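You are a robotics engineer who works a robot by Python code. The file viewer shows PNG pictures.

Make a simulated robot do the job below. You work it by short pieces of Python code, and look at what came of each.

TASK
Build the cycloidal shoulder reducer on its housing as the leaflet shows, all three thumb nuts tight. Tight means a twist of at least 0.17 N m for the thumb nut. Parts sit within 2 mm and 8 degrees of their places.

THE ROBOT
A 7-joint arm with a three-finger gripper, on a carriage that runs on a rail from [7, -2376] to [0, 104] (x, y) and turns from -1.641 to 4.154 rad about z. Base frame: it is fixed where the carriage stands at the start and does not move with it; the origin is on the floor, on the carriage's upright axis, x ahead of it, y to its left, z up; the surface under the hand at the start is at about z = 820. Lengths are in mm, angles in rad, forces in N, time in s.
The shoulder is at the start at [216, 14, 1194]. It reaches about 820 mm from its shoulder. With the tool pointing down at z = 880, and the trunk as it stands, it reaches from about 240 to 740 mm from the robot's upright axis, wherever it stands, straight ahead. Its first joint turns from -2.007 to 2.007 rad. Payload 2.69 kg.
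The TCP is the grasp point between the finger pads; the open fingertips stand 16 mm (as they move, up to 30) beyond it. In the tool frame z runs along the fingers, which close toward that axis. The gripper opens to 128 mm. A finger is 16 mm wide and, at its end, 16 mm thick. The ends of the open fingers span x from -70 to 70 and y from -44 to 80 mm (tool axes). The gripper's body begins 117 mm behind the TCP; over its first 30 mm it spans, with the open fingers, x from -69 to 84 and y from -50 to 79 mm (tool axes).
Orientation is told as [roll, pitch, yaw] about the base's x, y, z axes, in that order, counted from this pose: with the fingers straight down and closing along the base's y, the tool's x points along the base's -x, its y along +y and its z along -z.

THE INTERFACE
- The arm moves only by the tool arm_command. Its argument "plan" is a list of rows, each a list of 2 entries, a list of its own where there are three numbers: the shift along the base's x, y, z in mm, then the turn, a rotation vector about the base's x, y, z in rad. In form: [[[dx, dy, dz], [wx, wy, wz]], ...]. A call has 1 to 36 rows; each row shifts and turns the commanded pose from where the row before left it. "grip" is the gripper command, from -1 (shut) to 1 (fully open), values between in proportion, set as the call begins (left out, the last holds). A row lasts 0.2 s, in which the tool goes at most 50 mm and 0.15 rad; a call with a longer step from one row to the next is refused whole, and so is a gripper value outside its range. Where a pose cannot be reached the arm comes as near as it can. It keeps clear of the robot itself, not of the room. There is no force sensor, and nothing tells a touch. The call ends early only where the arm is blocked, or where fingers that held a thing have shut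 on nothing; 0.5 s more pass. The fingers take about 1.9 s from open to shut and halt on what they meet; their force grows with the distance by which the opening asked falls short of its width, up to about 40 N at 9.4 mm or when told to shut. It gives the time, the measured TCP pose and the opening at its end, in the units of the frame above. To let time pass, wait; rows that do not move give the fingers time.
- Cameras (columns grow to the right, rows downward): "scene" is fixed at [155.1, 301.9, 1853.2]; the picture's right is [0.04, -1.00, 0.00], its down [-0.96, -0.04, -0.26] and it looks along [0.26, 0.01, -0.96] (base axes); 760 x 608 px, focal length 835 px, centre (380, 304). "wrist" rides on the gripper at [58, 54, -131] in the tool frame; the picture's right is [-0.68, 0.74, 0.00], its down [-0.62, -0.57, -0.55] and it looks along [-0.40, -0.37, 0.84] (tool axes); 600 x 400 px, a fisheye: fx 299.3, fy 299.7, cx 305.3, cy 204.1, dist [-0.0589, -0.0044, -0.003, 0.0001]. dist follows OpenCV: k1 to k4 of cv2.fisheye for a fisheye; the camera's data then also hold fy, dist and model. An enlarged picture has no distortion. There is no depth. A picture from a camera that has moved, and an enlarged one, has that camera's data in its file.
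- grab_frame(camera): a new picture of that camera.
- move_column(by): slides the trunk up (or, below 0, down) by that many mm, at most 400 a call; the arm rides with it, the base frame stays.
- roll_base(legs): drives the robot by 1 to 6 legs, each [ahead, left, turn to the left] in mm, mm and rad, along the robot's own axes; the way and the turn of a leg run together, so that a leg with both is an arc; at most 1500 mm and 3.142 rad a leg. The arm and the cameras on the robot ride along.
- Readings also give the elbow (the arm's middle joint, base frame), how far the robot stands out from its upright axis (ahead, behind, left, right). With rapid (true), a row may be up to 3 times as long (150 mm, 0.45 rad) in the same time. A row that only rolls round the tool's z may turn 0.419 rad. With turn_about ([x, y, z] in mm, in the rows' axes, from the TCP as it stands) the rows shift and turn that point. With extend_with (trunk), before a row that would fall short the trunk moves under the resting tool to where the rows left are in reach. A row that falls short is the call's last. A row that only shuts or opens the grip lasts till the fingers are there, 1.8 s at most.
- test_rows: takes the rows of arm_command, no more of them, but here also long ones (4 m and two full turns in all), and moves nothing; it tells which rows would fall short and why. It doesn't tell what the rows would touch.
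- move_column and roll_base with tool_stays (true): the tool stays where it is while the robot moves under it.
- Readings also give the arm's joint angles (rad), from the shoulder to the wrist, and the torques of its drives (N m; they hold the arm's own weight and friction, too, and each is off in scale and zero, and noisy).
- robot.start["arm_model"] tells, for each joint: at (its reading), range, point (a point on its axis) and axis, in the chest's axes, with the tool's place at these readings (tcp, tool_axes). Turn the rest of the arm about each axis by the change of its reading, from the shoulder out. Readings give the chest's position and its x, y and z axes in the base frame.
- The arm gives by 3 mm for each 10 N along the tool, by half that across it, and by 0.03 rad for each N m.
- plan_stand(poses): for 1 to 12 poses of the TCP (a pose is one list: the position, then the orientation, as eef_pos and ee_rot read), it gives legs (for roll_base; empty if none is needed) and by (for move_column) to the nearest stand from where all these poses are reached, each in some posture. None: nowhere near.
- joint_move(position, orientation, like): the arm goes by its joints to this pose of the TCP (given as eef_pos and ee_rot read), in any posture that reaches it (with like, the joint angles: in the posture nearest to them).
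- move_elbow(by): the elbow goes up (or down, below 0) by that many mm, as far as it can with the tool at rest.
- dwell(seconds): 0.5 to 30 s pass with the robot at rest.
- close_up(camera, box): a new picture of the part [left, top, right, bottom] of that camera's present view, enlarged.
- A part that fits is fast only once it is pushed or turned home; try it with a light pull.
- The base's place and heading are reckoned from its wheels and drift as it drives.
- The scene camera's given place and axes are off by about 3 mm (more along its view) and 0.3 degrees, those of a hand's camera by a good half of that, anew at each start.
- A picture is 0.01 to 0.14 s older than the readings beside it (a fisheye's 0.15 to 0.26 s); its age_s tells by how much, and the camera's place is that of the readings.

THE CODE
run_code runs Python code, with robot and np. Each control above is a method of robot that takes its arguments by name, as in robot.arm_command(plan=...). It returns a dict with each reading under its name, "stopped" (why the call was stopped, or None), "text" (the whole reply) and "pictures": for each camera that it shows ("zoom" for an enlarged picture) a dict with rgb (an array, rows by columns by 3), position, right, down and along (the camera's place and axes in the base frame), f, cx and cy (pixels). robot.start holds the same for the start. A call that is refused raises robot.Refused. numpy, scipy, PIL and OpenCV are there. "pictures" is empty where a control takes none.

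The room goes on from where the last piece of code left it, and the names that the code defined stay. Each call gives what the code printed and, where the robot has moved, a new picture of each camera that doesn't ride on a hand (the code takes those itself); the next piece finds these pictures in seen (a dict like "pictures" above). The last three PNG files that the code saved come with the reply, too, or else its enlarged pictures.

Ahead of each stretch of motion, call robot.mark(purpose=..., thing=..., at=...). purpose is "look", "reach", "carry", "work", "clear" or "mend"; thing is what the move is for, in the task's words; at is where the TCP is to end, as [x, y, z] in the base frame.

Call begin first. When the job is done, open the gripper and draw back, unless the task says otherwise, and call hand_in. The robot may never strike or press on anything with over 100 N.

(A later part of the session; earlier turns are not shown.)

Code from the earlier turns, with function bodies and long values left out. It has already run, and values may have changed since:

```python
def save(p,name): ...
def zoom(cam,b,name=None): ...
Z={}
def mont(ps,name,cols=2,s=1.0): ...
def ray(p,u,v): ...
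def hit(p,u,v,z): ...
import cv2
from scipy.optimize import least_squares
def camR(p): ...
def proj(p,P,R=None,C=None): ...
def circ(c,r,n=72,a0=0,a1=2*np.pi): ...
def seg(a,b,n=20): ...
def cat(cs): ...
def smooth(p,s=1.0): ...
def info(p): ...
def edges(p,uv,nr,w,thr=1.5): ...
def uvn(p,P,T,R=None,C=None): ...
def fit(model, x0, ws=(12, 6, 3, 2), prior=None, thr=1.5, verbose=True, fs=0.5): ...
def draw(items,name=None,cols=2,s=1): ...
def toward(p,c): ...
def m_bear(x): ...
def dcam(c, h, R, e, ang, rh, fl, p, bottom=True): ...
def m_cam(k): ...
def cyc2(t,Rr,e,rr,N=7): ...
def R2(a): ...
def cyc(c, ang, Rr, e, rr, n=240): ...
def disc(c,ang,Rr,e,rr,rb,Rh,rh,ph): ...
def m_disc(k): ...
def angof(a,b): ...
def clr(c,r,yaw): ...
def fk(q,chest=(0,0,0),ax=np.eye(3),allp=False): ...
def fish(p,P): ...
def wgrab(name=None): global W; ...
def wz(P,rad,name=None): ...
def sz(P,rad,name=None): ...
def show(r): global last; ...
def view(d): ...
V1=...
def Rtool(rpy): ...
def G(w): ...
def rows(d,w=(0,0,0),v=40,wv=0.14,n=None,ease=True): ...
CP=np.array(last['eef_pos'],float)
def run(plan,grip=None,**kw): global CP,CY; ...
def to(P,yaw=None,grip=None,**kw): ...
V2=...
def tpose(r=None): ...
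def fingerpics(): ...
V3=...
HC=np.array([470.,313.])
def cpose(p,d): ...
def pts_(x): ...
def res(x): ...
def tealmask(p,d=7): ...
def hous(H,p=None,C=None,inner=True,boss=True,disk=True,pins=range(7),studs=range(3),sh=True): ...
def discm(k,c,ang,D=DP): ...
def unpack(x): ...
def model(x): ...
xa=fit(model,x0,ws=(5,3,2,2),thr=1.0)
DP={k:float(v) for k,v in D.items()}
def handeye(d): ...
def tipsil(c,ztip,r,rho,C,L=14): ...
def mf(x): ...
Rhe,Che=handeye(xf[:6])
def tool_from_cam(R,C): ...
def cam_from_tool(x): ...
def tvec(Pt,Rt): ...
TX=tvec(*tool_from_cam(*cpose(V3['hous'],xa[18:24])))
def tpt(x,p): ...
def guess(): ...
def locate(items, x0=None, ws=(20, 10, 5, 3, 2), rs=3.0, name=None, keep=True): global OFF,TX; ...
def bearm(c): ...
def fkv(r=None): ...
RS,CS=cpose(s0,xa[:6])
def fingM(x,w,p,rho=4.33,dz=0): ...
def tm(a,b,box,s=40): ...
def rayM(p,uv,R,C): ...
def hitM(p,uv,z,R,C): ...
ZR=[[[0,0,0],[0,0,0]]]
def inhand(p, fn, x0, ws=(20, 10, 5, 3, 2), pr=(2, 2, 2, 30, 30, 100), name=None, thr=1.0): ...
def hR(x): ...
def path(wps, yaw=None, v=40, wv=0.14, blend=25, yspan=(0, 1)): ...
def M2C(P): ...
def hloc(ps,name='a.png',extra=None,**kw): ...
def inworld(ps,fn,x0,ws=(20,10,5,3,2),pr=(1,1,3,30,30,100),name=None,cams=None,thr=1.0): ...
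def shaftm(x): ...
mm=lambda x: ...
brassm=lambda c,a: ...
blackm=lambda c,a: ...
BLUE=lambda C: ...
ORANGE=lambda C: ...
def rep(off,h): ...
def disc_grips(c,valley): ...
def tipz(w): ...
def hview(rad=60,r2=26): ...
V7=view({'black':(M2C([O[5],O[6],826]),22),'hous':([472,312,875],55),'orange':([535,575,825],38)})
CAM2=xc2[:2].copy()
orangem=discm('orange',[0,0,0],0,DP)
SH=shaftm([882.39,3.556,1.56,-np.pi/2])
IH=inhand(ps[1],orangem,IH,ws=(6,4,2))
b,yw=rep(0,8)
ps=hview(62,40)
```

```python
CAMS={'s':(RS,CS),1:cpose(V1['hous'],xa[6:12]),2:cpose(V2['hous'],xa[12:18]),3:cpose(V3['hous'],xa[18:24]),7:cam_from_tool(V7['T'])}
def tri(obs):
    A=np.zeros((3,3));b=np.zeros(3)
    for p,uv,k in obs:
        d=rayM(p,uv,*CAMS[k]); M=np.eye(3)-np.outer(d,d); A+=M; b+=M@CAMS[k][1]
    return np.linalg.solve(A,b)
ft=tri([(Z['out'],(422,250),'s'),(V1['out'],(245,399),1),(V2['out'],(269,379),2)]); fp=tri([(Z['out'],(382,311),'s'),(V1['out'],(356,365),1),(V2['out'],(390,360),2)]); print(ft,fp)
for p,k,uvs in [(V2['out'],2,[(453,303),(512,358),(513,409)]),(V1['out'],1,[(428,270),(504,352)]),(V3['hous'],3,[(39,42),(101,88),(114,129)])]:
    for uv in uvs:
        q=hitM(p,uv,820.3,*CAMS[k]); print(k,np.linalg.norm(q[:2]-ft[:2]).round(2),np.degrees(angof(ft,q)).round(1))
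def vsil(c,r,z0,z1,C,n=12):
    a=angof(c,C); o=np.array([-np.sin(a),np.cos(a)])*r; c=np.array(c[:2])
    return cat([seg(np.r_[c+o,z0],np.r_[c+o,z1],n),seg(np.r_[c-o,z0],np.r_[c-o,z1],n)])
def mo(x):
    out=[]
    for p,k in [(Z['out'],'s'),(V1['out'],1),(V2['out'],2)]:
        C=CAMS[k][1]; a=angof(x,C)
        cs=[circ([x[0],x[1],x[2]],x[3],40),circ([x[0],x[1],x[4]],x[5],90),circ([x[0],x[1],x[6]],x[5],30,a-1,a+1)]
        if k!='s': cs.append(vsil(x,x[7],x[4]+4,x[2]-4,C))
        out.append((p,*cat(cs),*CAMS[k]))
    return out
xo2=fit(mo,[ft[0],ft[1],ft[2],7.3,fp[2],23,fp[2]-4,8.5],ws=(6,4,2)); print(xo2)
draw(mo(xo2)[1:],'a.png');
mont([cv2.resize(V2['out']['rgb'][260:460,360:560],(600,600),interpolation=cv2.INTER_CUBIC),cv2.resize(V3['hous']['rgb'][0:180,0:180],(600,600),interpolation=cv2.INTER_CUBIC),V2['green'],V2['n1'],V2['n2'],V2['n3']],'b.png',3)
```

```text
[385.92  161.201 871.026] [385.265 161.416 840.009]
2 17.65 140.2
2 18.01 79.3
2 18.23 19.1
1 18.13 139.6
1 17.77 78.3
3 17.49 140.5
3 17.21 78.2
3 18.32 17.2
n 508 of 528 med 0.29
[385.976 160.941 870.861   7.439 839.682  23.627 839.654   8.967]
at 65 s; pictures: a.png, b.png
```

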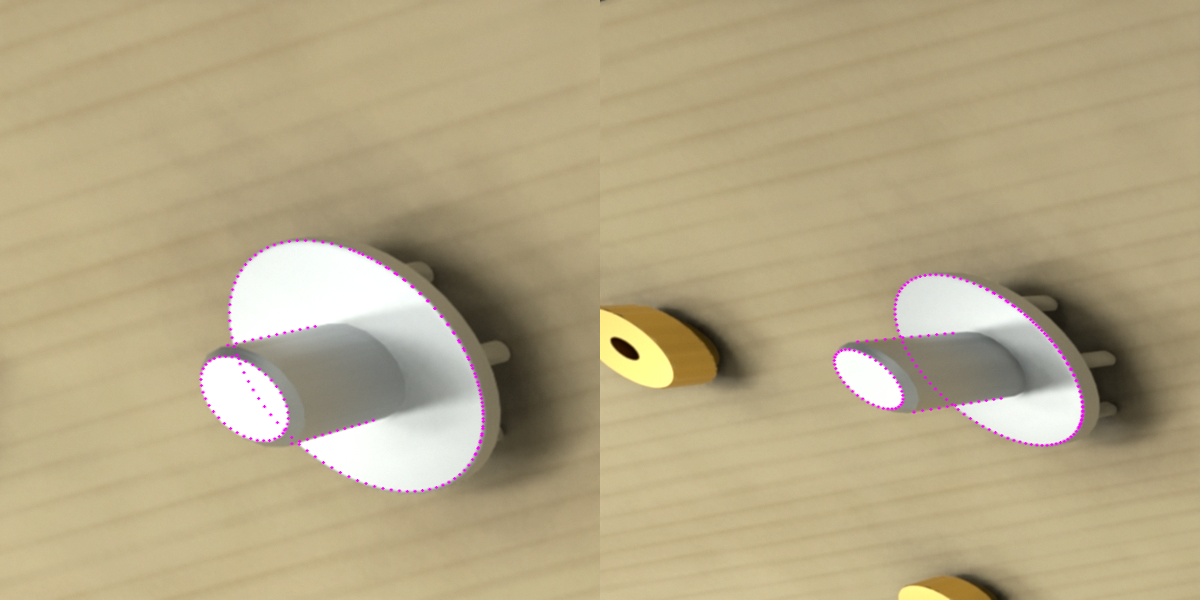

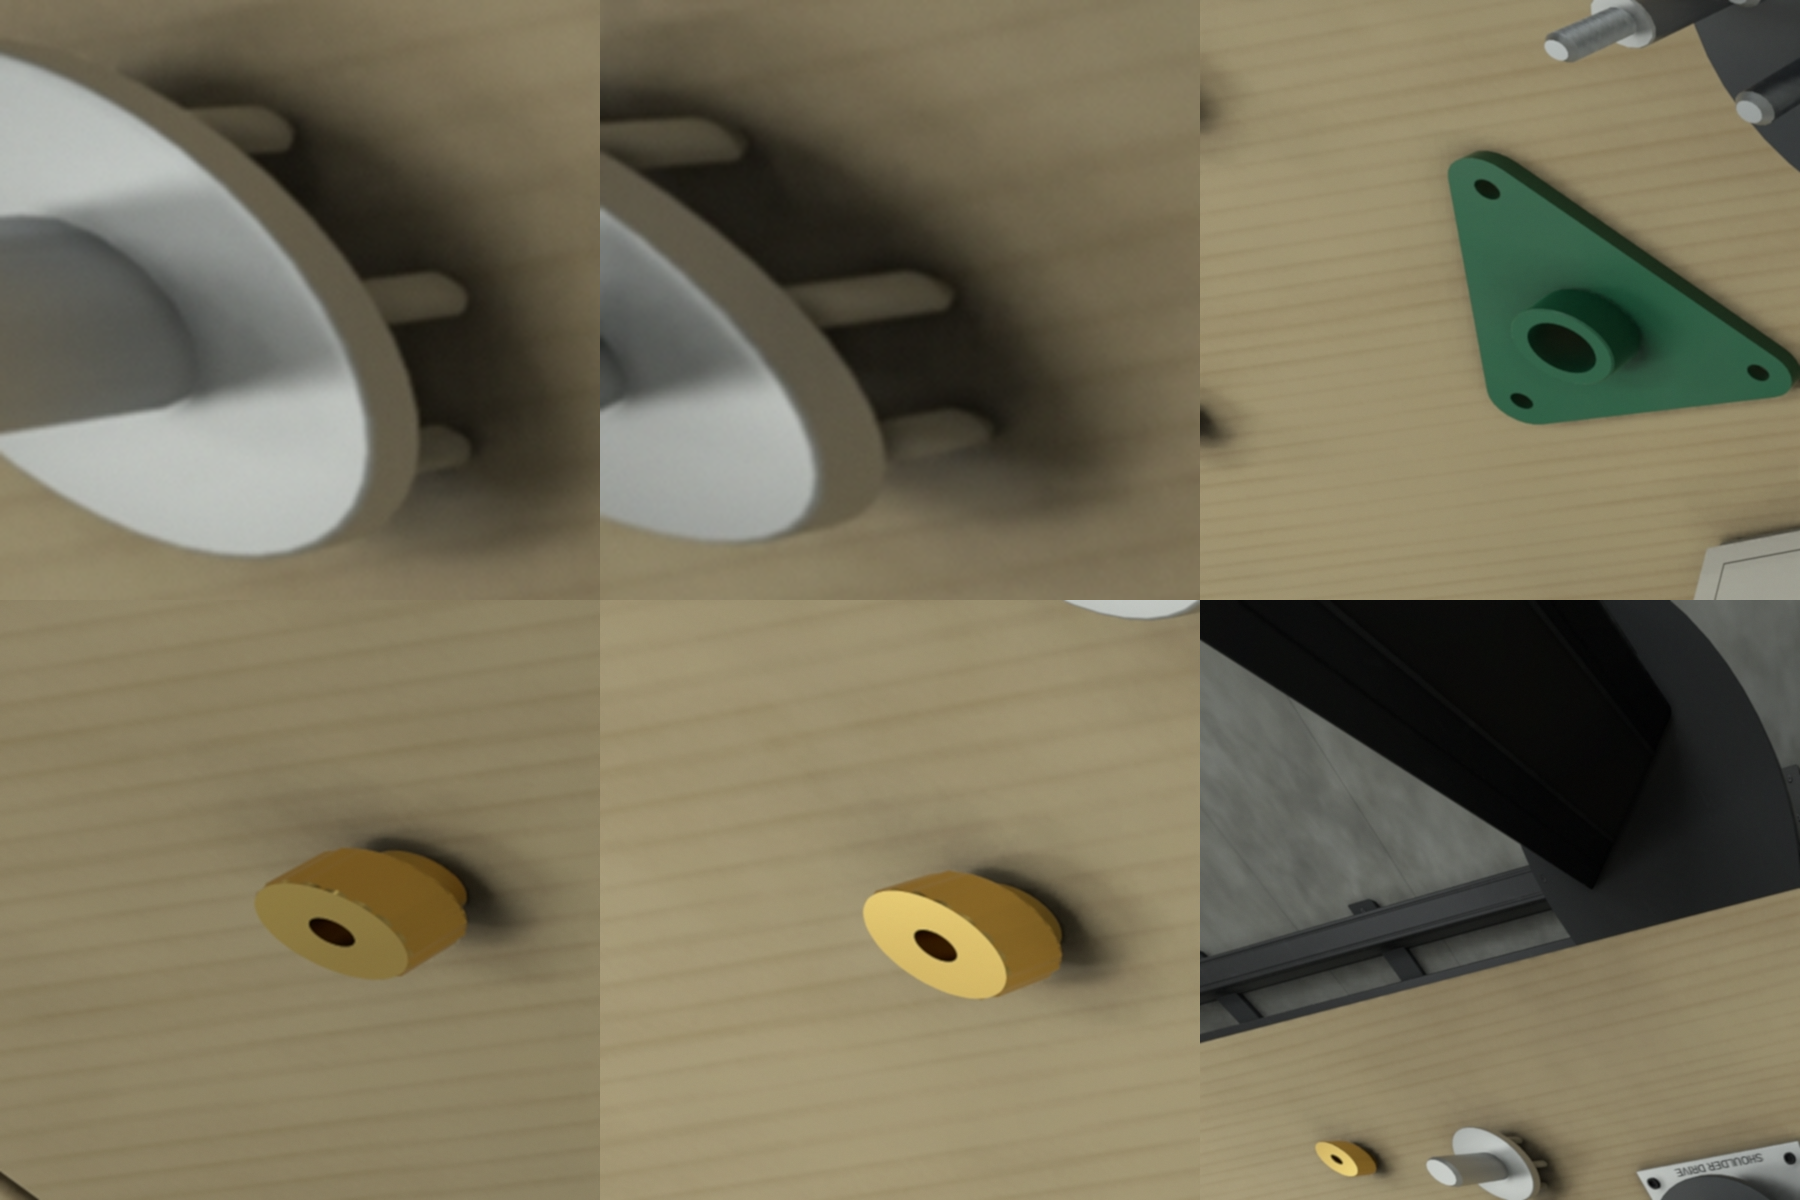

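```python
def mp(x):
    out=[]
    for j,(p,k,idx,zt) in enumerate([(V1['out'],1,[1,2],[825,823.5]),(V2['out'],2,[0,1,2],[823.5,827,826]),(V3['hous'],3,[0,1,2],[826,829,829])]):
        C=CAMS[k][1]; c=xo2[:2]+x[2+2*j:4+2*j]
        cs=[vsil(c+17.9*np.array([np.cos(x[0]+i*np.pi/3),np.sin(x[0]+i*np.pi/3)]),x[1],822.6,z,C) for i,z in zip(idx,zt)]+[circ([*c,xo2[4]],xo2[5],90)]
        out.append((p,*cat(cs),*CAMS[k]))
    return out
xp=fit(mp,[np.radians(19.2),2,0,0,0,0,0,0],ws=(3,2,2)); print(xp,np.degrees(xp[0]),np.degrees(fit.sd[0]))
# cap
gc=hitM(Z['green'],(388,248),835,RS,CS); gh=np.array([hitM(Z['green'],uv,824,RS,CS) for uv in [(163,139),(598,164),(373,510)]]); print(gc,gh.mean(0),[np.degrees(angof(gh.mean(0),q)) for q in gh])
def capm(c,ang,t,hb,rbo,rbi,rh,rc,Rs=48,C=None):
    # c: centre of the plate's top face
    cs=[circ([c[0],c[1],c[2]+hb],rbo,60),circ([c[0],c[1],c[2]+hb],rbi,60)]
    S=[np.array([c[0]+Rs*np.cos(ang+i*2*np.pi/3),c[1]+Rs*np.sin(ang+i*2*np.pi/3),c[2]]) for i in range(4)]
    for i in range(3):
        a=ang+i*2*np.pi/3; n=np.array([np.cos(a+np.pi/3),np.sin(a+np.pi/3),0])
        cs+=[circ(S[i],rh,30),circ(S[i],rc,20,a-np.pi/3,a+np.pi/3),seg(S[i]+n*rc,S[i+1]+n*rc,30)]
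        if C is not None and (C-S[i])@n>0.2*np.linalg.norm(C-S[i]): cs.append(seg(S[i]+n*rc-[0,0,t],S[i+1]+n*rc-[0,0,t],30))
    return cat(cs)
mg=lambda x:[(p,*capm(x[:3],*x[3:],C=CAMS[k][1]),*CAMS[k]) for p,k in [(Z['green'],'s'),(V2['green'],2),(V3['hous'],3)]]
xg=fit(mg,[*gh.mean(0),angof(gh.mean(0),gh[0]),4.5,12,13.8,9.5,3.3,9,48],ws=(8,5,3,2),thr=0.8); print(xg,np.degrees(xg[3]))
ims=draw(mg(xg)); mont([i[:600,:600] if i.shape[1]==600 else i[:600,80:680] for i in ims],'a.png',3)
NUT={}
for k,uv in [('n1',(400,286)),('n2',(385,295)),('n3',(388,306))]:
    obs=[(Z[k],'s')]+([(V2[k],2)] if k!='n3' else [(V2['out'],2)])
    c=tri([(Z[k],uv,'s'),(obs[1][0],{'n1':(332,332),'n2':(335,345),'n3':(24,349)}[k],2)])
    mn=lambda x:[(p,*cat([circ(x[:3],x[3],72),circ(x[:3],x[4],40)]),*CAMS[kk]) for p,kk in obs]
    NUT[k]=fit(mn,[*c,11,3.3],ws=(6,3,2)); print(k,NUT[k])
mont([cv2.resize(np.clip(Z[k]['rgb'][235:375,315:455]*2.0,0,255).astype(np.uint8),(560,560),interpolation=cv2.INTER_CUBIC) for k in ['n2','n3']],'b.png')
```

```text
n 370 of 462 med 0.13
[ 0.346  2.068  0.04  -0.054 -0.077  0.099 -0.077 -0.089] 19.82977565336689 0.06133047561671735
[546.408 139.51  835.   ] [546.215 139.62  824.   ] [np.float64(59.055186215435455), np.float64(-60.793093359699895), np.float64(179.00135620833768)]
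n 1170 of 1170 med 0.21
[545.85  139.733 824.928   1.031   4.952  11.842  14.027   9.296   3.252  10.017  47.98 ] 59.09249508651915
n 224 of 224 med 0.18
n1 [558.555 -28.485 834.998  11.022   3.345]
n 224 of 224 med 0.21
n2 [455.817  62.959 834.911  11.02    3.348]
n 198 of 224 med 0.21
n3 [363.973  45.751 834.773  11.024   3.36 ]
at 65 s; pictures: a.png, b.png
```

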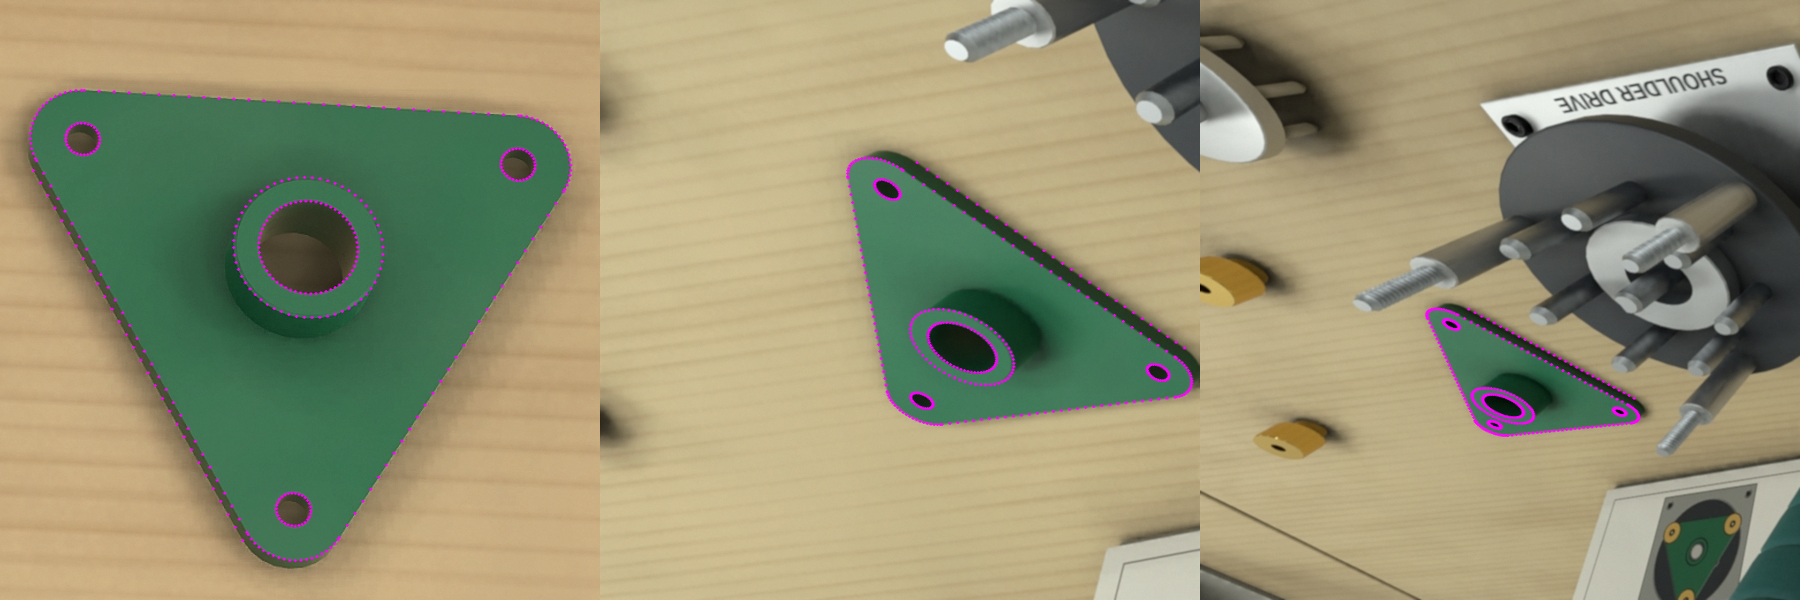

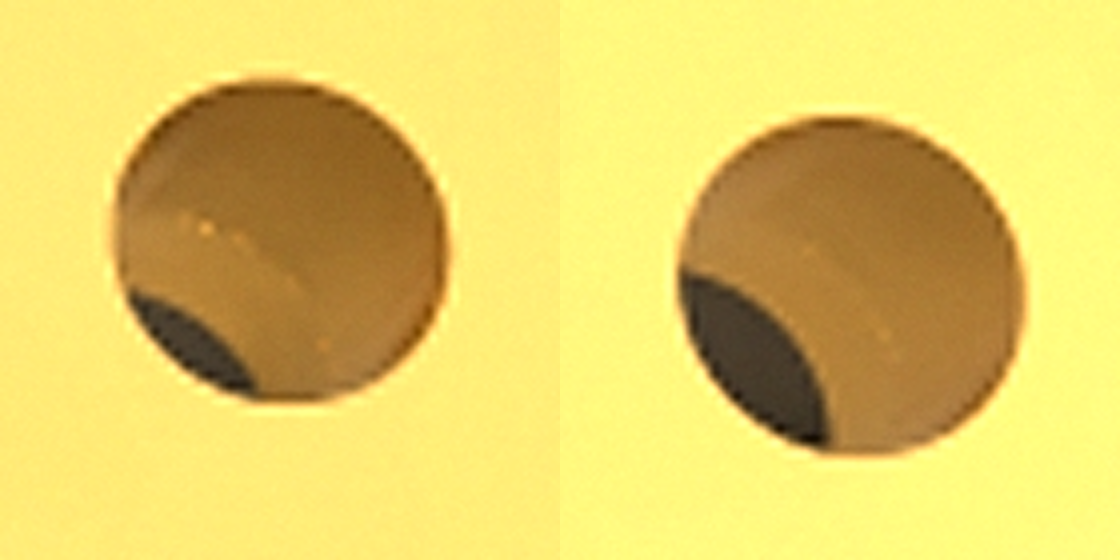

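```python
robot.mark(purpose='clear',thing='orange disc',at=[472,314,945])
r=run(rows([0,0,30],n=2))
OFF=np.array([-2.7,1.6,-0.3]); FC=xo2[:2].copy()
robot.mark(purpose='reach',thing='output flange',at=[389,159,882])
pl=path([M2C([460,295,960]),M2C([400,185,950]),M2C([*FC,930]),M2C([*FC,905])],yaw=np.radians(-10.6),blend=30)+ZR+ZR
r=run(pl,G(30))
V9=view({'out':(M2C([*FC,848]),36),'top':(M2C([*FC,870]),16),'hous':([472,312,875],55),'green':([548,138,828],55),'n2':([458,61,830],22)})
flm=lambda c:cat([circ([c[0],c[1],c[2]+31.18],7.44,40),circ(c,23.63,120)])
nutm=lambda c:cat([circ(c,11.02,72),circ(c,3.35,40)])
GREEN=lambda C:capm(xg[:3],*xg[3:],C=C)
x=locate([(V9['out'],lambda C:flm([*FC,839.75])),(V9['green'],GREEN),(V9['n2'],lambda C:nutm(NUT['n2'][:3]))],name='a.png'); print(tpt(x,[0,0,27]),FC)
V9['T']=TX.copy(); save(V9['top'],'c.png')
sh4=sz([474,312,880],36,'b.png'); xd2=inworld(sh4,orangem,[*CAM2,883.05,0,0,-8],ws=(6,4,2),pr=(1,1,0.05,1,1,50))
```

```text
t 66.3 pos [472.4, 314.7, 943.8] rot [-0.005, -0.001, -0.521] w 54.5 stopped None
   q [-0.08, 0.286, 0.602, 2.183, -0.112, 0.412, 0.737] tau [0.38, -0.93, -10.72, -2.9, -0.11, 0.13, 0.09]
   cmd [472.425 313.858 944.2  ] -0.5156 err [-0.025  0.842 -0.4  ] chest [1.3, 101.7, 1211.8]
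t 69.0 pos [389.4, 159.4, 905.8] rot [0.003, 0.004, -0.187] w 29.9 stopped None
   q [-0.124, 0.951, 0.644, 2.555, -0.042, -0.063, -0.047] tau [0.11, -0.72, -9.13, -0.66, -0.04, 0.07, 0.1]
   cmd [388.676 159.341 905.3  ] -0.185 err [0.724 0.059 0.5  ] chest [0.3, 101.7, 1211.1]
n 284 of 662 med 0.17
tool [ 385.799  161.42   904.942    1.916   -0.121 -187.961] sd [0.013 0.022 0.051 0.189 0.237 0.119] off [-2.877  2.079 -0.358]
[385.812 161.47  877.942] [385.976 160.941]
n 480 of 480 med 0.16
inworld [469.702 315.523 883.061  -0.037  -0.794  -7.61 ] sd [0.009 0.004 0.025 0.457 0.412 0.298]
at 69 s; pictures: scene, a.png, c.png, b.png
```

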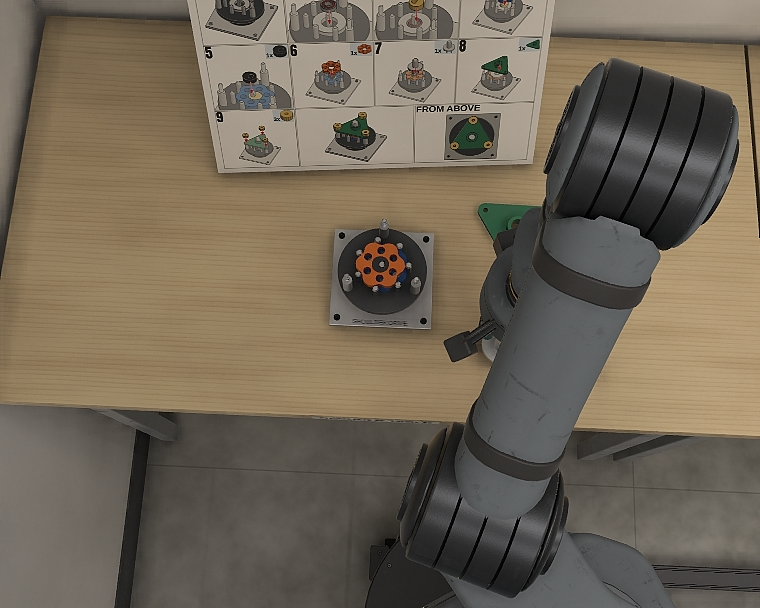

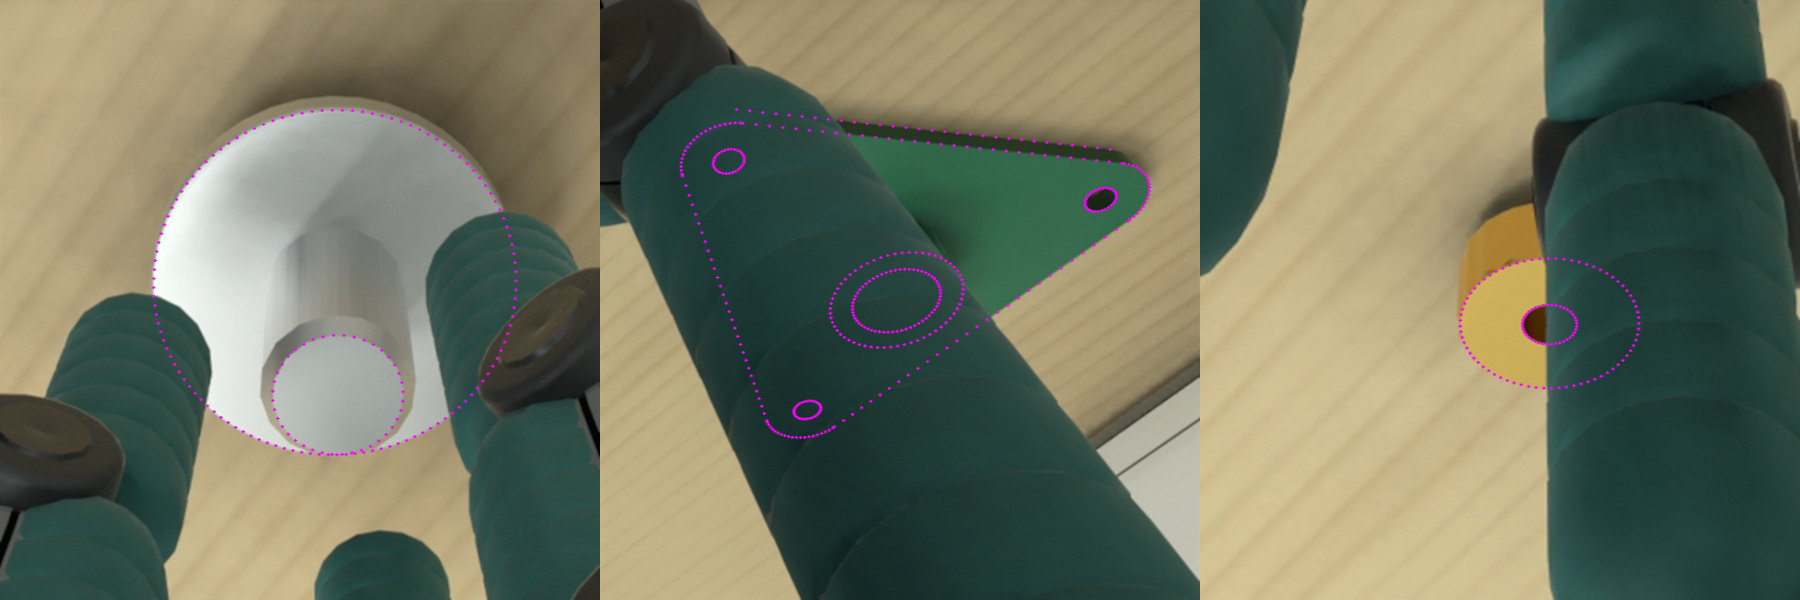

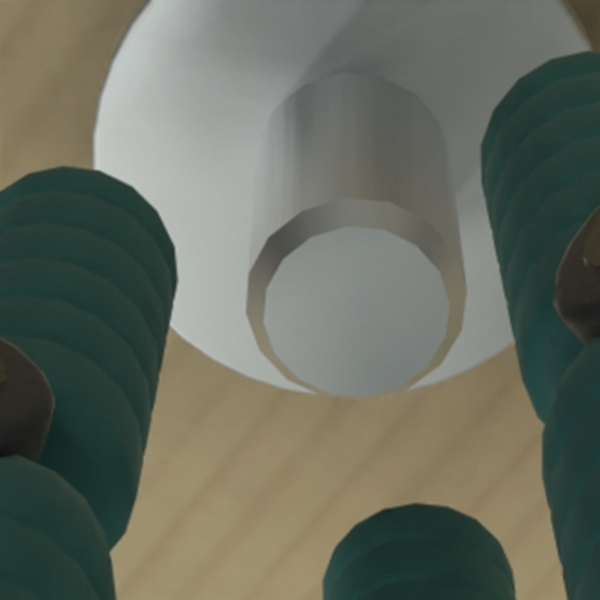

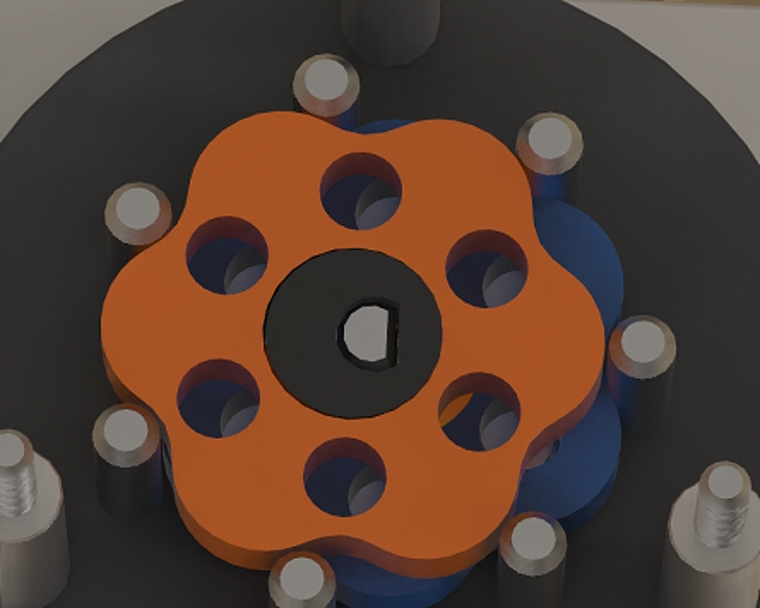

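```python
r=run(rows([0.16,-0.53,-8],n=1)+rows([0,0,-12],n=1)+rows([0,0,-5],n=1))
r=run(ZR+ZR,G(12.5))
V10=view({'out':(M2C([*FC,848]),36),'top':(M2C([*FC,870]),16),'green':([548,138,828],55),'n2':([458,61,830],22),'n3':([366,44,830],22)})
x=locate([(V10['green'],GREEN),(V10['n2'],lambda C:nutm(NUT['n2'][:3])),(V10['n3'],lambda C:nutm(NUT['n3'][:3]))]); V10['T']=TX.copy()
IH=inhand(V10['out'],flm([0,0,0]),[0,0,40.3,0,0,0],name='a.png')
def polyphase(p,c,r,R,C,Ns=range(10,20)):
    P,T=circ(c,r,360); uv,nr=uvn(p,P,T,R,C); tealmask(p); e,ok=edges(p,uv,nr,5,1.0)
    Q=np.array([hitM(p,q,c[2],R,C) for q in e[ok]])[:,:2]-c[:2]; a=np.arctan2(Q[:,1],Q[:,0]); rr=np.hypot(*Q.T); out=[]
    for N in Ns:
        A=np.c_[np.ones_like(a),np.cos(a),np.sin(a),np.cos(2*a),np.sin(2*a),np.cos(N*a),np.sin(N*a)]
        s=least_squares(lambda k:A@k-rr,np.r_[r,np.zeros(6)],loss='cauchy',f_scale=0.05).x; out.append((round(np.hypot(s[5],s[6]),3),N,round(np.degrees(np.arctan2(s[6],s[5])/N),2)))
    return sorted(out)[::-1][:2]
print(polyphase(Z['out'],np.r_[FC,870.9],7.44,RS,CS))
print(polyphase(V9['top'],np.r_[FC,870.9],7.44,*cam_from_tool(V9['T'])))
print(polyphase(V10['top'],tpt(TX,IH[:3]-[0,0,31.18]),7.44,*cam_from_tool(TX)))
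```

```text
t 70.0 pos [388.1, 157.8, 880.3] rot [0.003, 0.004, -0.187] w 29.9 stopped None
   q [-0.236, 1.105, 0.764, 2.473, -0.009, -0.108, -0.103] tau [-0.31, -0.93, -10.09, -0.11, -0.01, 0.06, 0.09]
   cmd [388.836 158.811 880.3  ] -0.185 err [-0.736 -1.011  0.   ] chest [-0.5, 101.4, 1211.8]
t 70.9 pos [388.2, 157.9, 880.3] rot [-0.003, 0.0, -0.186] w 17.6 stopped None
   q [-0.244, 1.112, 0.764, 2.468, 0.049, -0.106, -0.157] tau [0.09, -0.64, -10.15, -0.27, -0.17, 0.07, 0.15]
   cmd [388.836 158.811 880.3  ] -0.185 err [-0.636 -0.911  0.   ] chest [-0.6, 101.4, 1211.7]
n 303 of 614 med 0.18
tool [ 385.166  160.763  878.953   -3.691   -1.796 -189.145] sd [0.041 0.052 0.06  0.388 0.438 0.286] off [-3.67   1.951 -1.347]
n 83 of 160 med 0.36
inhand [  0.213   0.605  37.899   8.097  -0.001 -23.583] sd [ 0.062  0.056  0.188  1.188  1.076 48.701]
[(np.float64(0.056), 16, np.float64(-2.49)), (np.float64(0.008), 17, np.float64(0.78))]
[(np.float64(0.057), 16, np.float64(-2.42)), (np.float64(0.009), 15, np.float64(10.49))]
[(np.float64(0.049), 16, np.float64(-2.06)), (np.float64(0.041), 17, np.float64(9.86))]
at 71 s; pictures: scene, a.png
```

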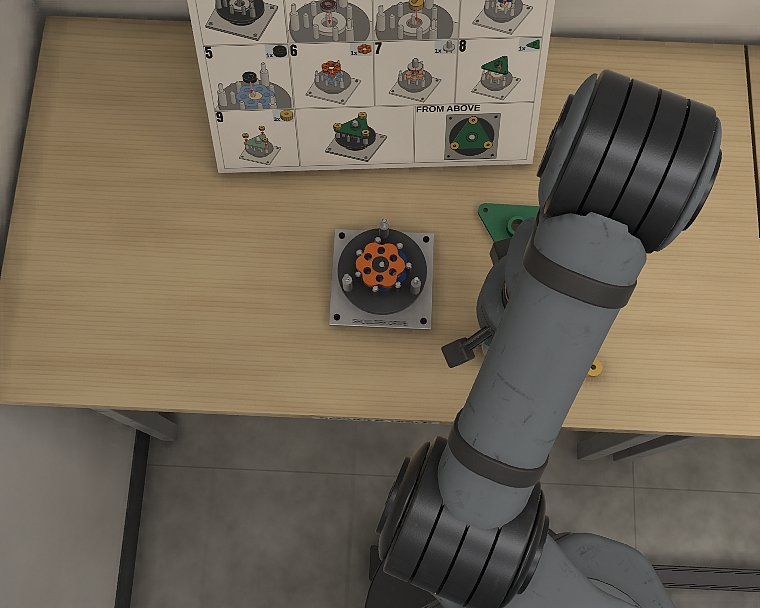

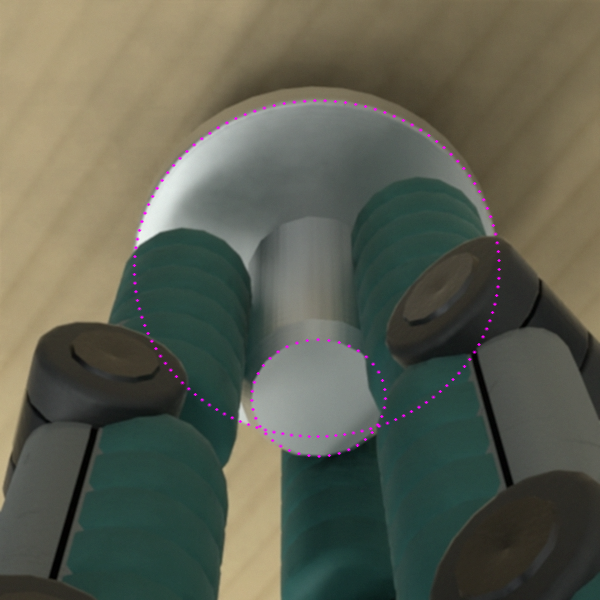

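```python
robot.mark(purpose='carry',thing='output flange',at=[472.3,311.3,926.5])
OFF=np.array([-2.55,1.75,-0.3]); FT=np.array([469.78,313.08])
r=run(path([CP+[0,3,75],M2C([440,255,982]),M2C([*FT,982]),M2C([*FT,945])],yaw=np.radians(-30.5)+0.002,v=34)+ZR+ZR)
def hview2(c,rad,tz,r2):
    wgrab(); P,R=tpose(); return [wz(M2C(c),rad),wz(P+R@[0,0,tz],r2)]
ps=hview2([470,313,885],62,35,36); OR2=discm('orange',xd2[:3],xd2[5]*1e-3,DP)
x=hloc(ps,inner=False,boss=False,disk=False)
IH=inhand(ps[1],flm([0,0,0]),[-0.1,-0.1,39.2,4,1,0],ws=(4,2,2),pr=(1,1,0.02,10,10,1),name='b.png'); b,_=rep(0,19.75); print(b[:2]-FT)
P,R=tpose(); print(polyphase(wz(P+R@[0,0,8],14),tpt(TX,IH[:3]-[0,0,31.18]),7.44,*cam_from_tool(TX),Ns=[16]))
```

```text
t 73.7 pos [472.0, 313.1, 944.9] rot [-0.003, 0.001, -0.535] w 17.6 stopped None
   q [-0.527, 0.916, 0.668, 1.986, -0.147, 0.565, 0.524] tau [-0.22, -0.52, -12.74, -3.18, -0.02, -0.05, 0.1]
   cmd [472.33 311.33 945.3 ] -0.5303 err [-0.33  1.77 -0.4 ] chest [-1.0, 100.7, 1210.1]
n 238 of 330 med 0.23
tool [ 469.686  314.463  944.419   -4.569    0.485 -536.97 ] sd [0.034 0.036 0.07  0.584 0.633 0.337] off [-2.644  3.133 -0.881]
n 358 of 660 med 0.2
tool [ 469.695  314.447  944.357   -4.619    0.306 -536.642] sd [0.031 0.032 0.048 0.519 0.574 0.25 ] off [-2.635  3.117 -0.943]
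n 80 of 160 med 0.31
inhand [ 0.045  0.558 39.199 21.483  8.903 -0.   ] sd [0.019 0.017 0.01  1.059 1.038 0.5  ]
top [469.839 314.8   905.156] bottom [469.852 315.179 885.41 ] normal [-0.001 -0.019  1.   ] yaw -30.74
[0.072 2.099]
[(np.float64(0.038), 16, np.float64(4.57))]
at 74 s; pictures: scene, a.png, b.png
```

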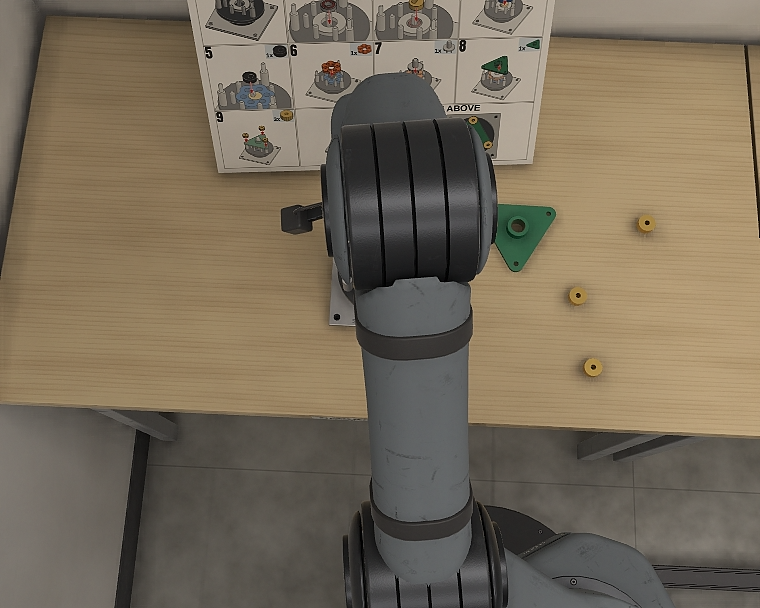

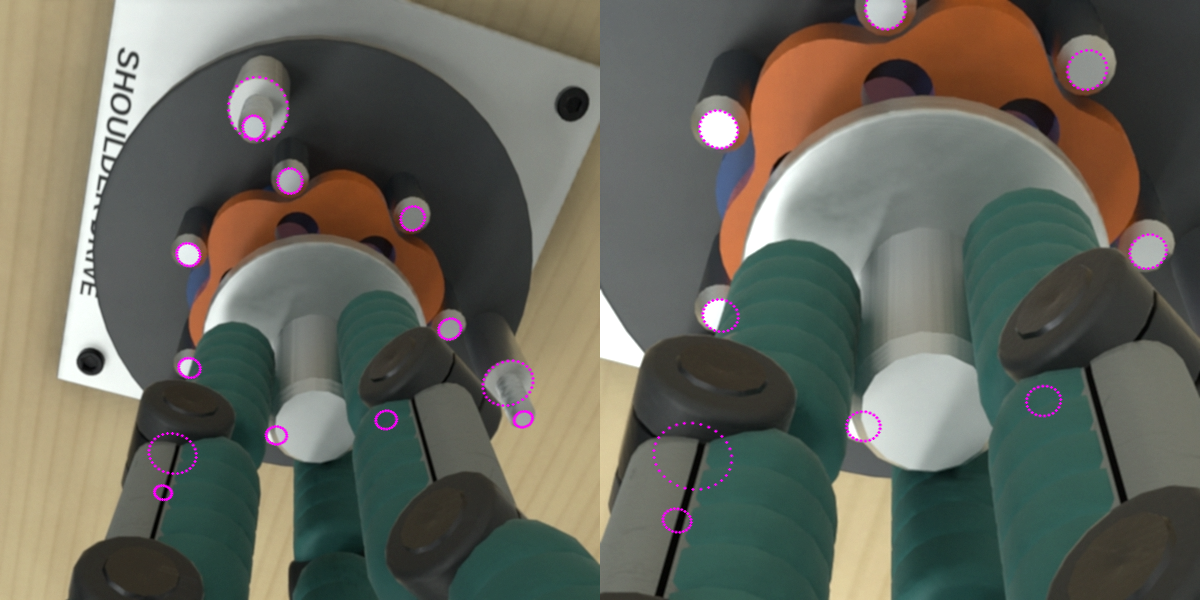

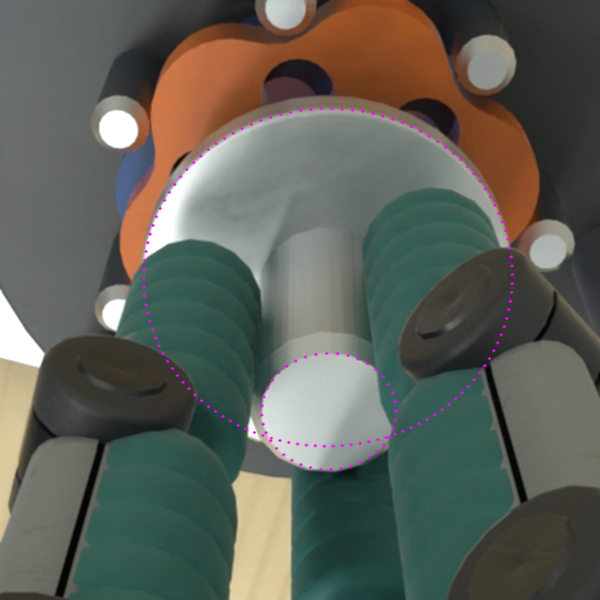

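```python
P,R=tpose(); ptop=wz(P+R@[0,0,8],12); ppl=wz(P+R@[0,0,42],28)
ims=[ptop['rgb'],V10['top']['rgb'],ppl['rgb']]; mont(ims,'a.png',3)
# calibrate silhouette on the standing flange
R9,C9=cam_from_tool(V9['T']); a9=angof(FC,C9)
mm=lambda x:[(V9['out'],*cat([circ([*FC,x[0]],x[1],80,a9-1.2,a9+1.2),circ([*FC,x[2]],8.95,30,a9-1,a9+1)]),R9,C9)]
xx=fit(mm,[836,24,839.8],ws=(4,2,2),thr=0.6); print(xx)
ac=np.arctan2(Che[1],-Che[0])
flm2=cat([circ([0,0,31.18],7.44,80),circ([0,0,xx[0]-839.75],xx[1],80,ac-1.2,ac+1.2),circ([0,0,xx[2]-839.75],8.95,30,ac-1,ac+1)])
IH=inhand([ptop,ppl],flm2,[-0.1,-0.1,39.2,4,1,0],ws=(8,4,2,2),pr=(1,1,0.1,10,10,1),name='b.png',thr=0.6); b,_=rep(0,19.75); print(b[:2]-FT)
inhand([V10['top'],V10['out']],flm2,[-0.1,-0.1,39.2,4,1,0],ws=(8,4,2,2),pr=(1,1,0.1,10,10,1),thr=0.6)
def poly(r,z,ph,N=16,idx=None):
    Vx=[np.array([r*np.cos(ph+i*2*np.pi/N),r*np.sin(ph+i*2*np.pi/N),z]) for i in range(N+1)]
    return cat([seg(Vx[i]*0.9+Vx[i+1]*0.1,Vx[i]*0.1+Vx[i+1]*0.9,12) for i in (idx or range(N))])
for p in (V10['top'],ptop):
    for ph in (27,31,35):
        q=inhand(p,poly(7.5,0,0),[IH[0],IH[1],8.0,4,1,np.radians(ph)*1000],ws=(8,4,2,2),pr=(1,1,1,5,5,200)); print(np.degrees(q[5]/1000))
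```

```text
n 104 of 110 med 0.22
[834.912  24.007 839.993]
n 196 of 380 med 0.32
inhand [-0.15   0.118 39.213  8.431  3.675 -0.   ] sd [0.012 0.012 0.043 0.49  0.418 0.5  ]
top [469.781 314.321 905.144] bottom [469.752 314.426 885.395] normal [ 0.001 -0.005  1.   ] yaw -30.75
[-0.028  1.346]
n 205 of 380 med 0.27
inhand [-0.08   0.06  39.181  6.82   4.874 -0.   ] sd [0.015 0.014 0.044 0.565 0.484 0.5  ]
n 99 of 192 med 0.14
inhand [ -0.041  -0.02    7.625   4.238  -1.511 527.616] sd [0.059 0.059 0.151 2.064 2.057 5.899]
30.230166132347744
n 99 of 192 med 0.13
inhand [ -0.041  -0.019   7.625   4.251  -1.509 527.922] sd [0.059 0.059 0.151 2.065 2.057 5.898]
30.247715037983877
n 99 of 192 med 0.14
inhand [ -0.041  -0.019   7.624   4.263  -1.508 528.222] sd [0.059 0.059 0.151 2.065 2.057 5.898]
30.26487148799036
n 94 of 192 med 0.12
inhand [ -0.074  -0.017   7.668   4.675  -0.236 532.485] sd [0.058 0.058 0.147 2.064 2.075 5.884]
30.5091218922348
n 94 of 192 med 0.11
inhand [ -0.074  -0.017   7.669   4.674  -0.232 532.754] sd [0.058 0.058 0.147 2.064 2.076 5.883]
30.524581108807958
n 94 of 192 med 0.12
inhand [ -0.075  -0.018   7.67    4.672  -0.225 533.014] sd [0.058 0.058 0.147 2.065 2.076 5.883]
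30.539442349739865
at 74 s; pictures: a.png, b.png
```

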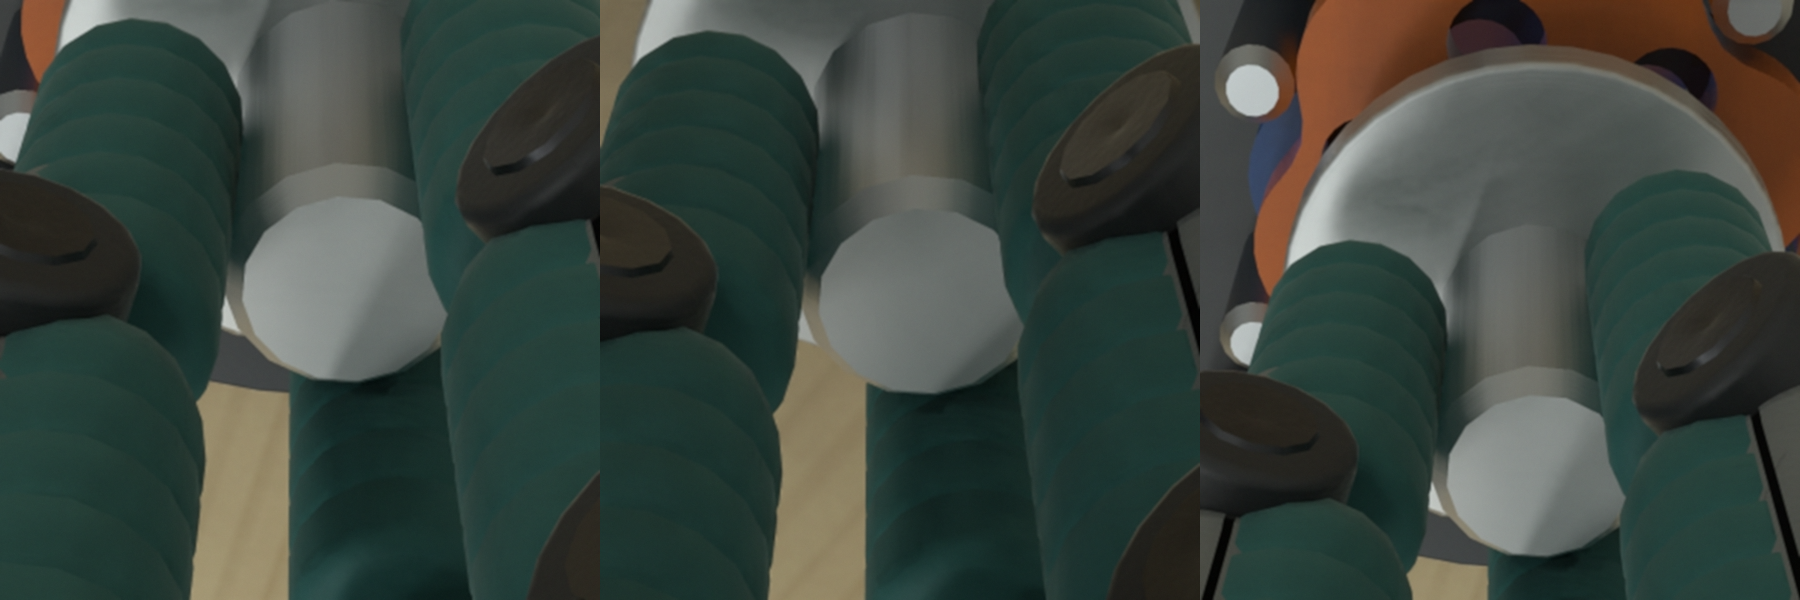

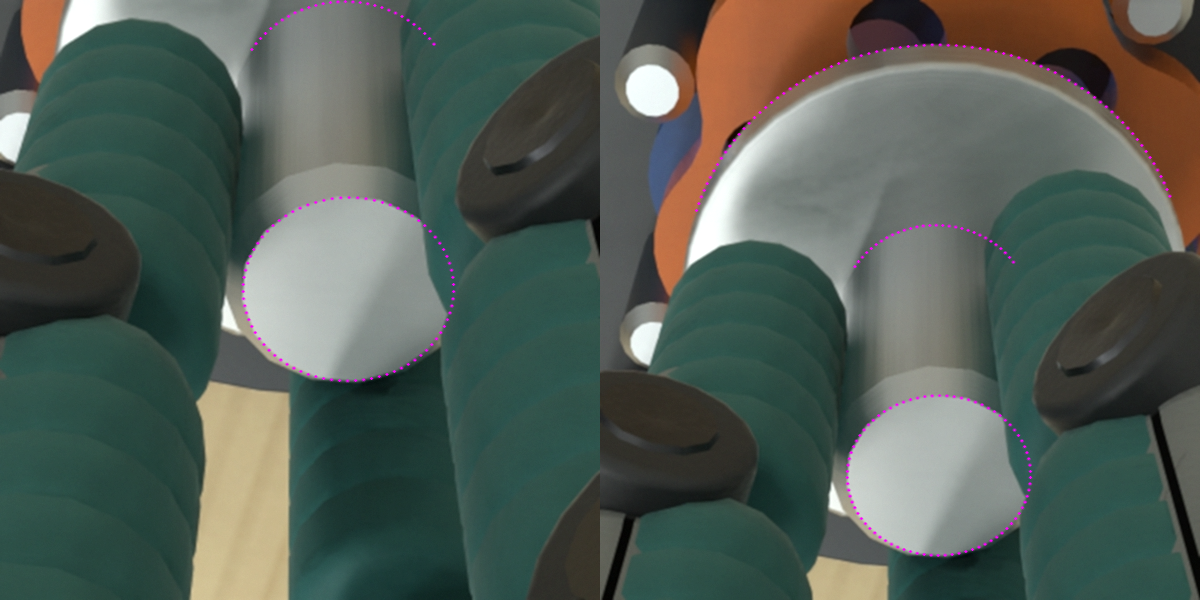

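```python
r=run(rows([0.03,-1.3,-1.5],[0,0,0.013],n=1)+rows([0,0,-7.8],n=3)+ZR+ZR)
ps=hview2([470,313,885],62,35,36); x=hloc(ps,inner=False,boss=False,disk=False)
IH=inhand(ps[1],flm2,[-0.1,-0.1,39.2,4,1,0],ws=(6,4,2,2),pr=(1,1,0.1,10,10,1),thr=0.6); b,_=rep(0,19.75); print(b[:2]-FT)
```

```text
t 75.2 pos [472.7, 311.5, 936.3] rot [-0.001, -0.001, -0.516] w 17.6 stopped None
   q [-0.527, 0.92, 0.696, 1.99, -0.138, 0.531, 0.511] tau [0.48, -0.99, -12.22, -3.52, -0.06, 0.15, 0.1]
   cmd [472.36 310.03 936.  ] -0.5173 err [0.34 1.47 0.3 ] chest [-0.9, 100.8, 1210.1]
n 242 of 330 med 0.22
tool [ 469.029  312.785  934.997   -3.235   -0.946 -518.444] sd [0.029 0.031 0.068 0.587 0.63  0.33 ] off [-3.331  2.755 -1.003]
n 372 of 660 med 0.22
tool [ 469.043  312.779  934.992   -3.507   -0.783 -518.436] sd [0.026 0.027 0.045 0.512 0.56  0.247] off [-3.317  2.749 -1.008]
n 137 of 190 med 0.23
inhand [-0.145  0.1   39.197  8.03   3.834 -0.   ] sd [0.015 0.015 0.048 0.734 0.671 0.5  ]
top [469.178 312.659 895.795] bottom [469.169 312.766 876.045] normal [ 0.    -0.005  1.   ] yaw -29.7
[-0.611 -0.314]
at 75 s; pictures: scene, a.png
```

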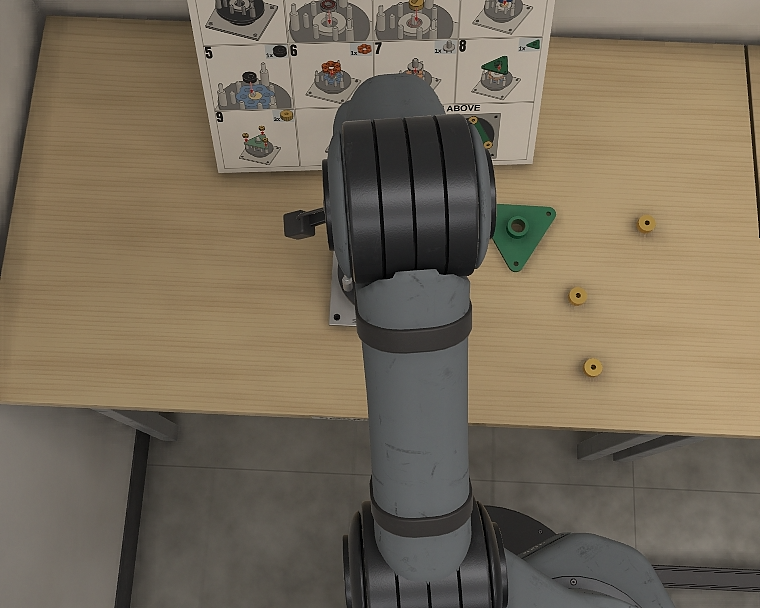

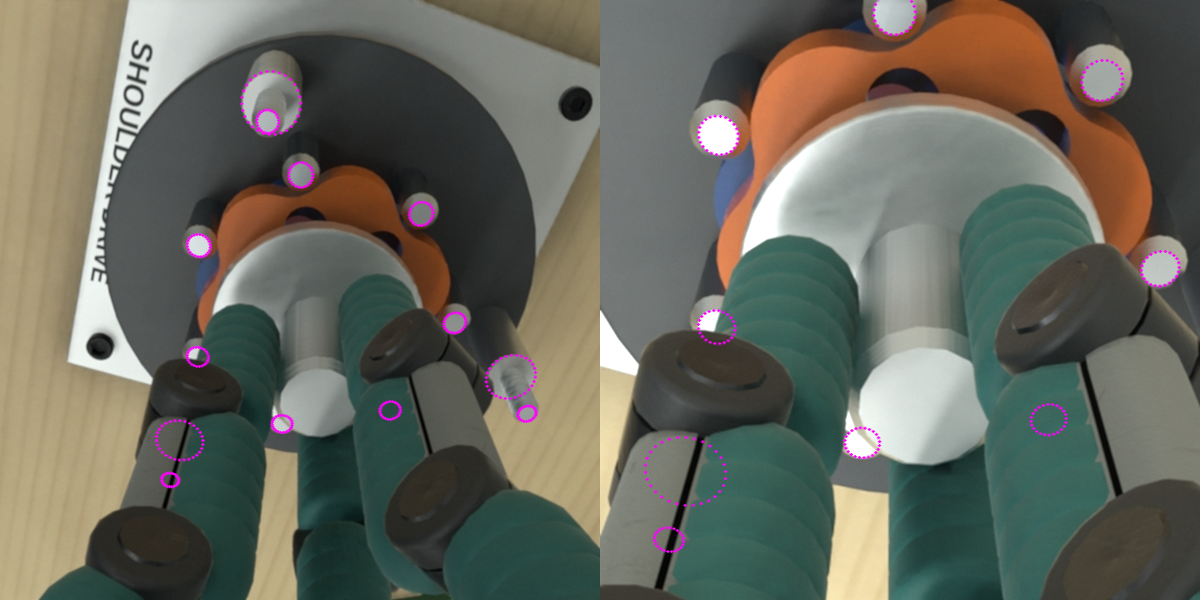

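```python
r=run(rows([0.5,0.22,-1.0],n=1)+rows([0,0,-7.2],n=4)+ZR+ZR)
ps=hview2([470,313,885],62,35,36); x=hloc(ps,inner=False,boss=False,disk=False)
IH=inhand(ps[1],flm2,[-0.1,-0.1,39.2,4,1,0],ws=(6,4,2,2),pr=(1,1,0.1,10,10,1),thr=0.6); b,_=rep(0,19.75); print(b[:2]-HC)
```

```text
t 76.7 pos [473.2, 311.0, 927.2] rot [-0.003, -0.001, -0.516] w 17.6 stopped None
   q [-0.529, 0.922, 0.719, 1.986, -0.133, 0.508, 0.518] tau [-0.05, -0.68, -12.7, -3.09, 0.01, -0.03, 0.07]
   cmd [472.86 310.25 927.8 ] -0.5173 err [ 0.34  0.75 -0.6 ] chest [-0.9, 100.8, 1210.1]
n 246 of 330 med 0.23
tool [ 469.591  312.915  927.103   -4.969   -0.789 -518.679] sd [0.025 0.027 0.063 0.573 0.629 0.334] off [-3.269  2.665 -0.697]
n 383 of 660 med 0.25
tool [ 469.62   312.917  927.15    -5.      -1.073 -518.466] sd [0.022 0.022 0.044 0.497 0.553 0.248] off [-3.24   2.667 -0.65 ]
n 135 of 190 med 0.26
inhand [-0.14   0.054 39.222  5.98   1.963  0.   ] sd [0.017 0.015 0.048 0.768 0.704 0.5  ]
top [469.708 312.703 887.929] bottom [469.702 312.729 868.179] normal [ 0.    -0.001  1.   ] yaw -29.71
[-0.298 -0.271]
at 77 s; pictures: scene, a.png
```

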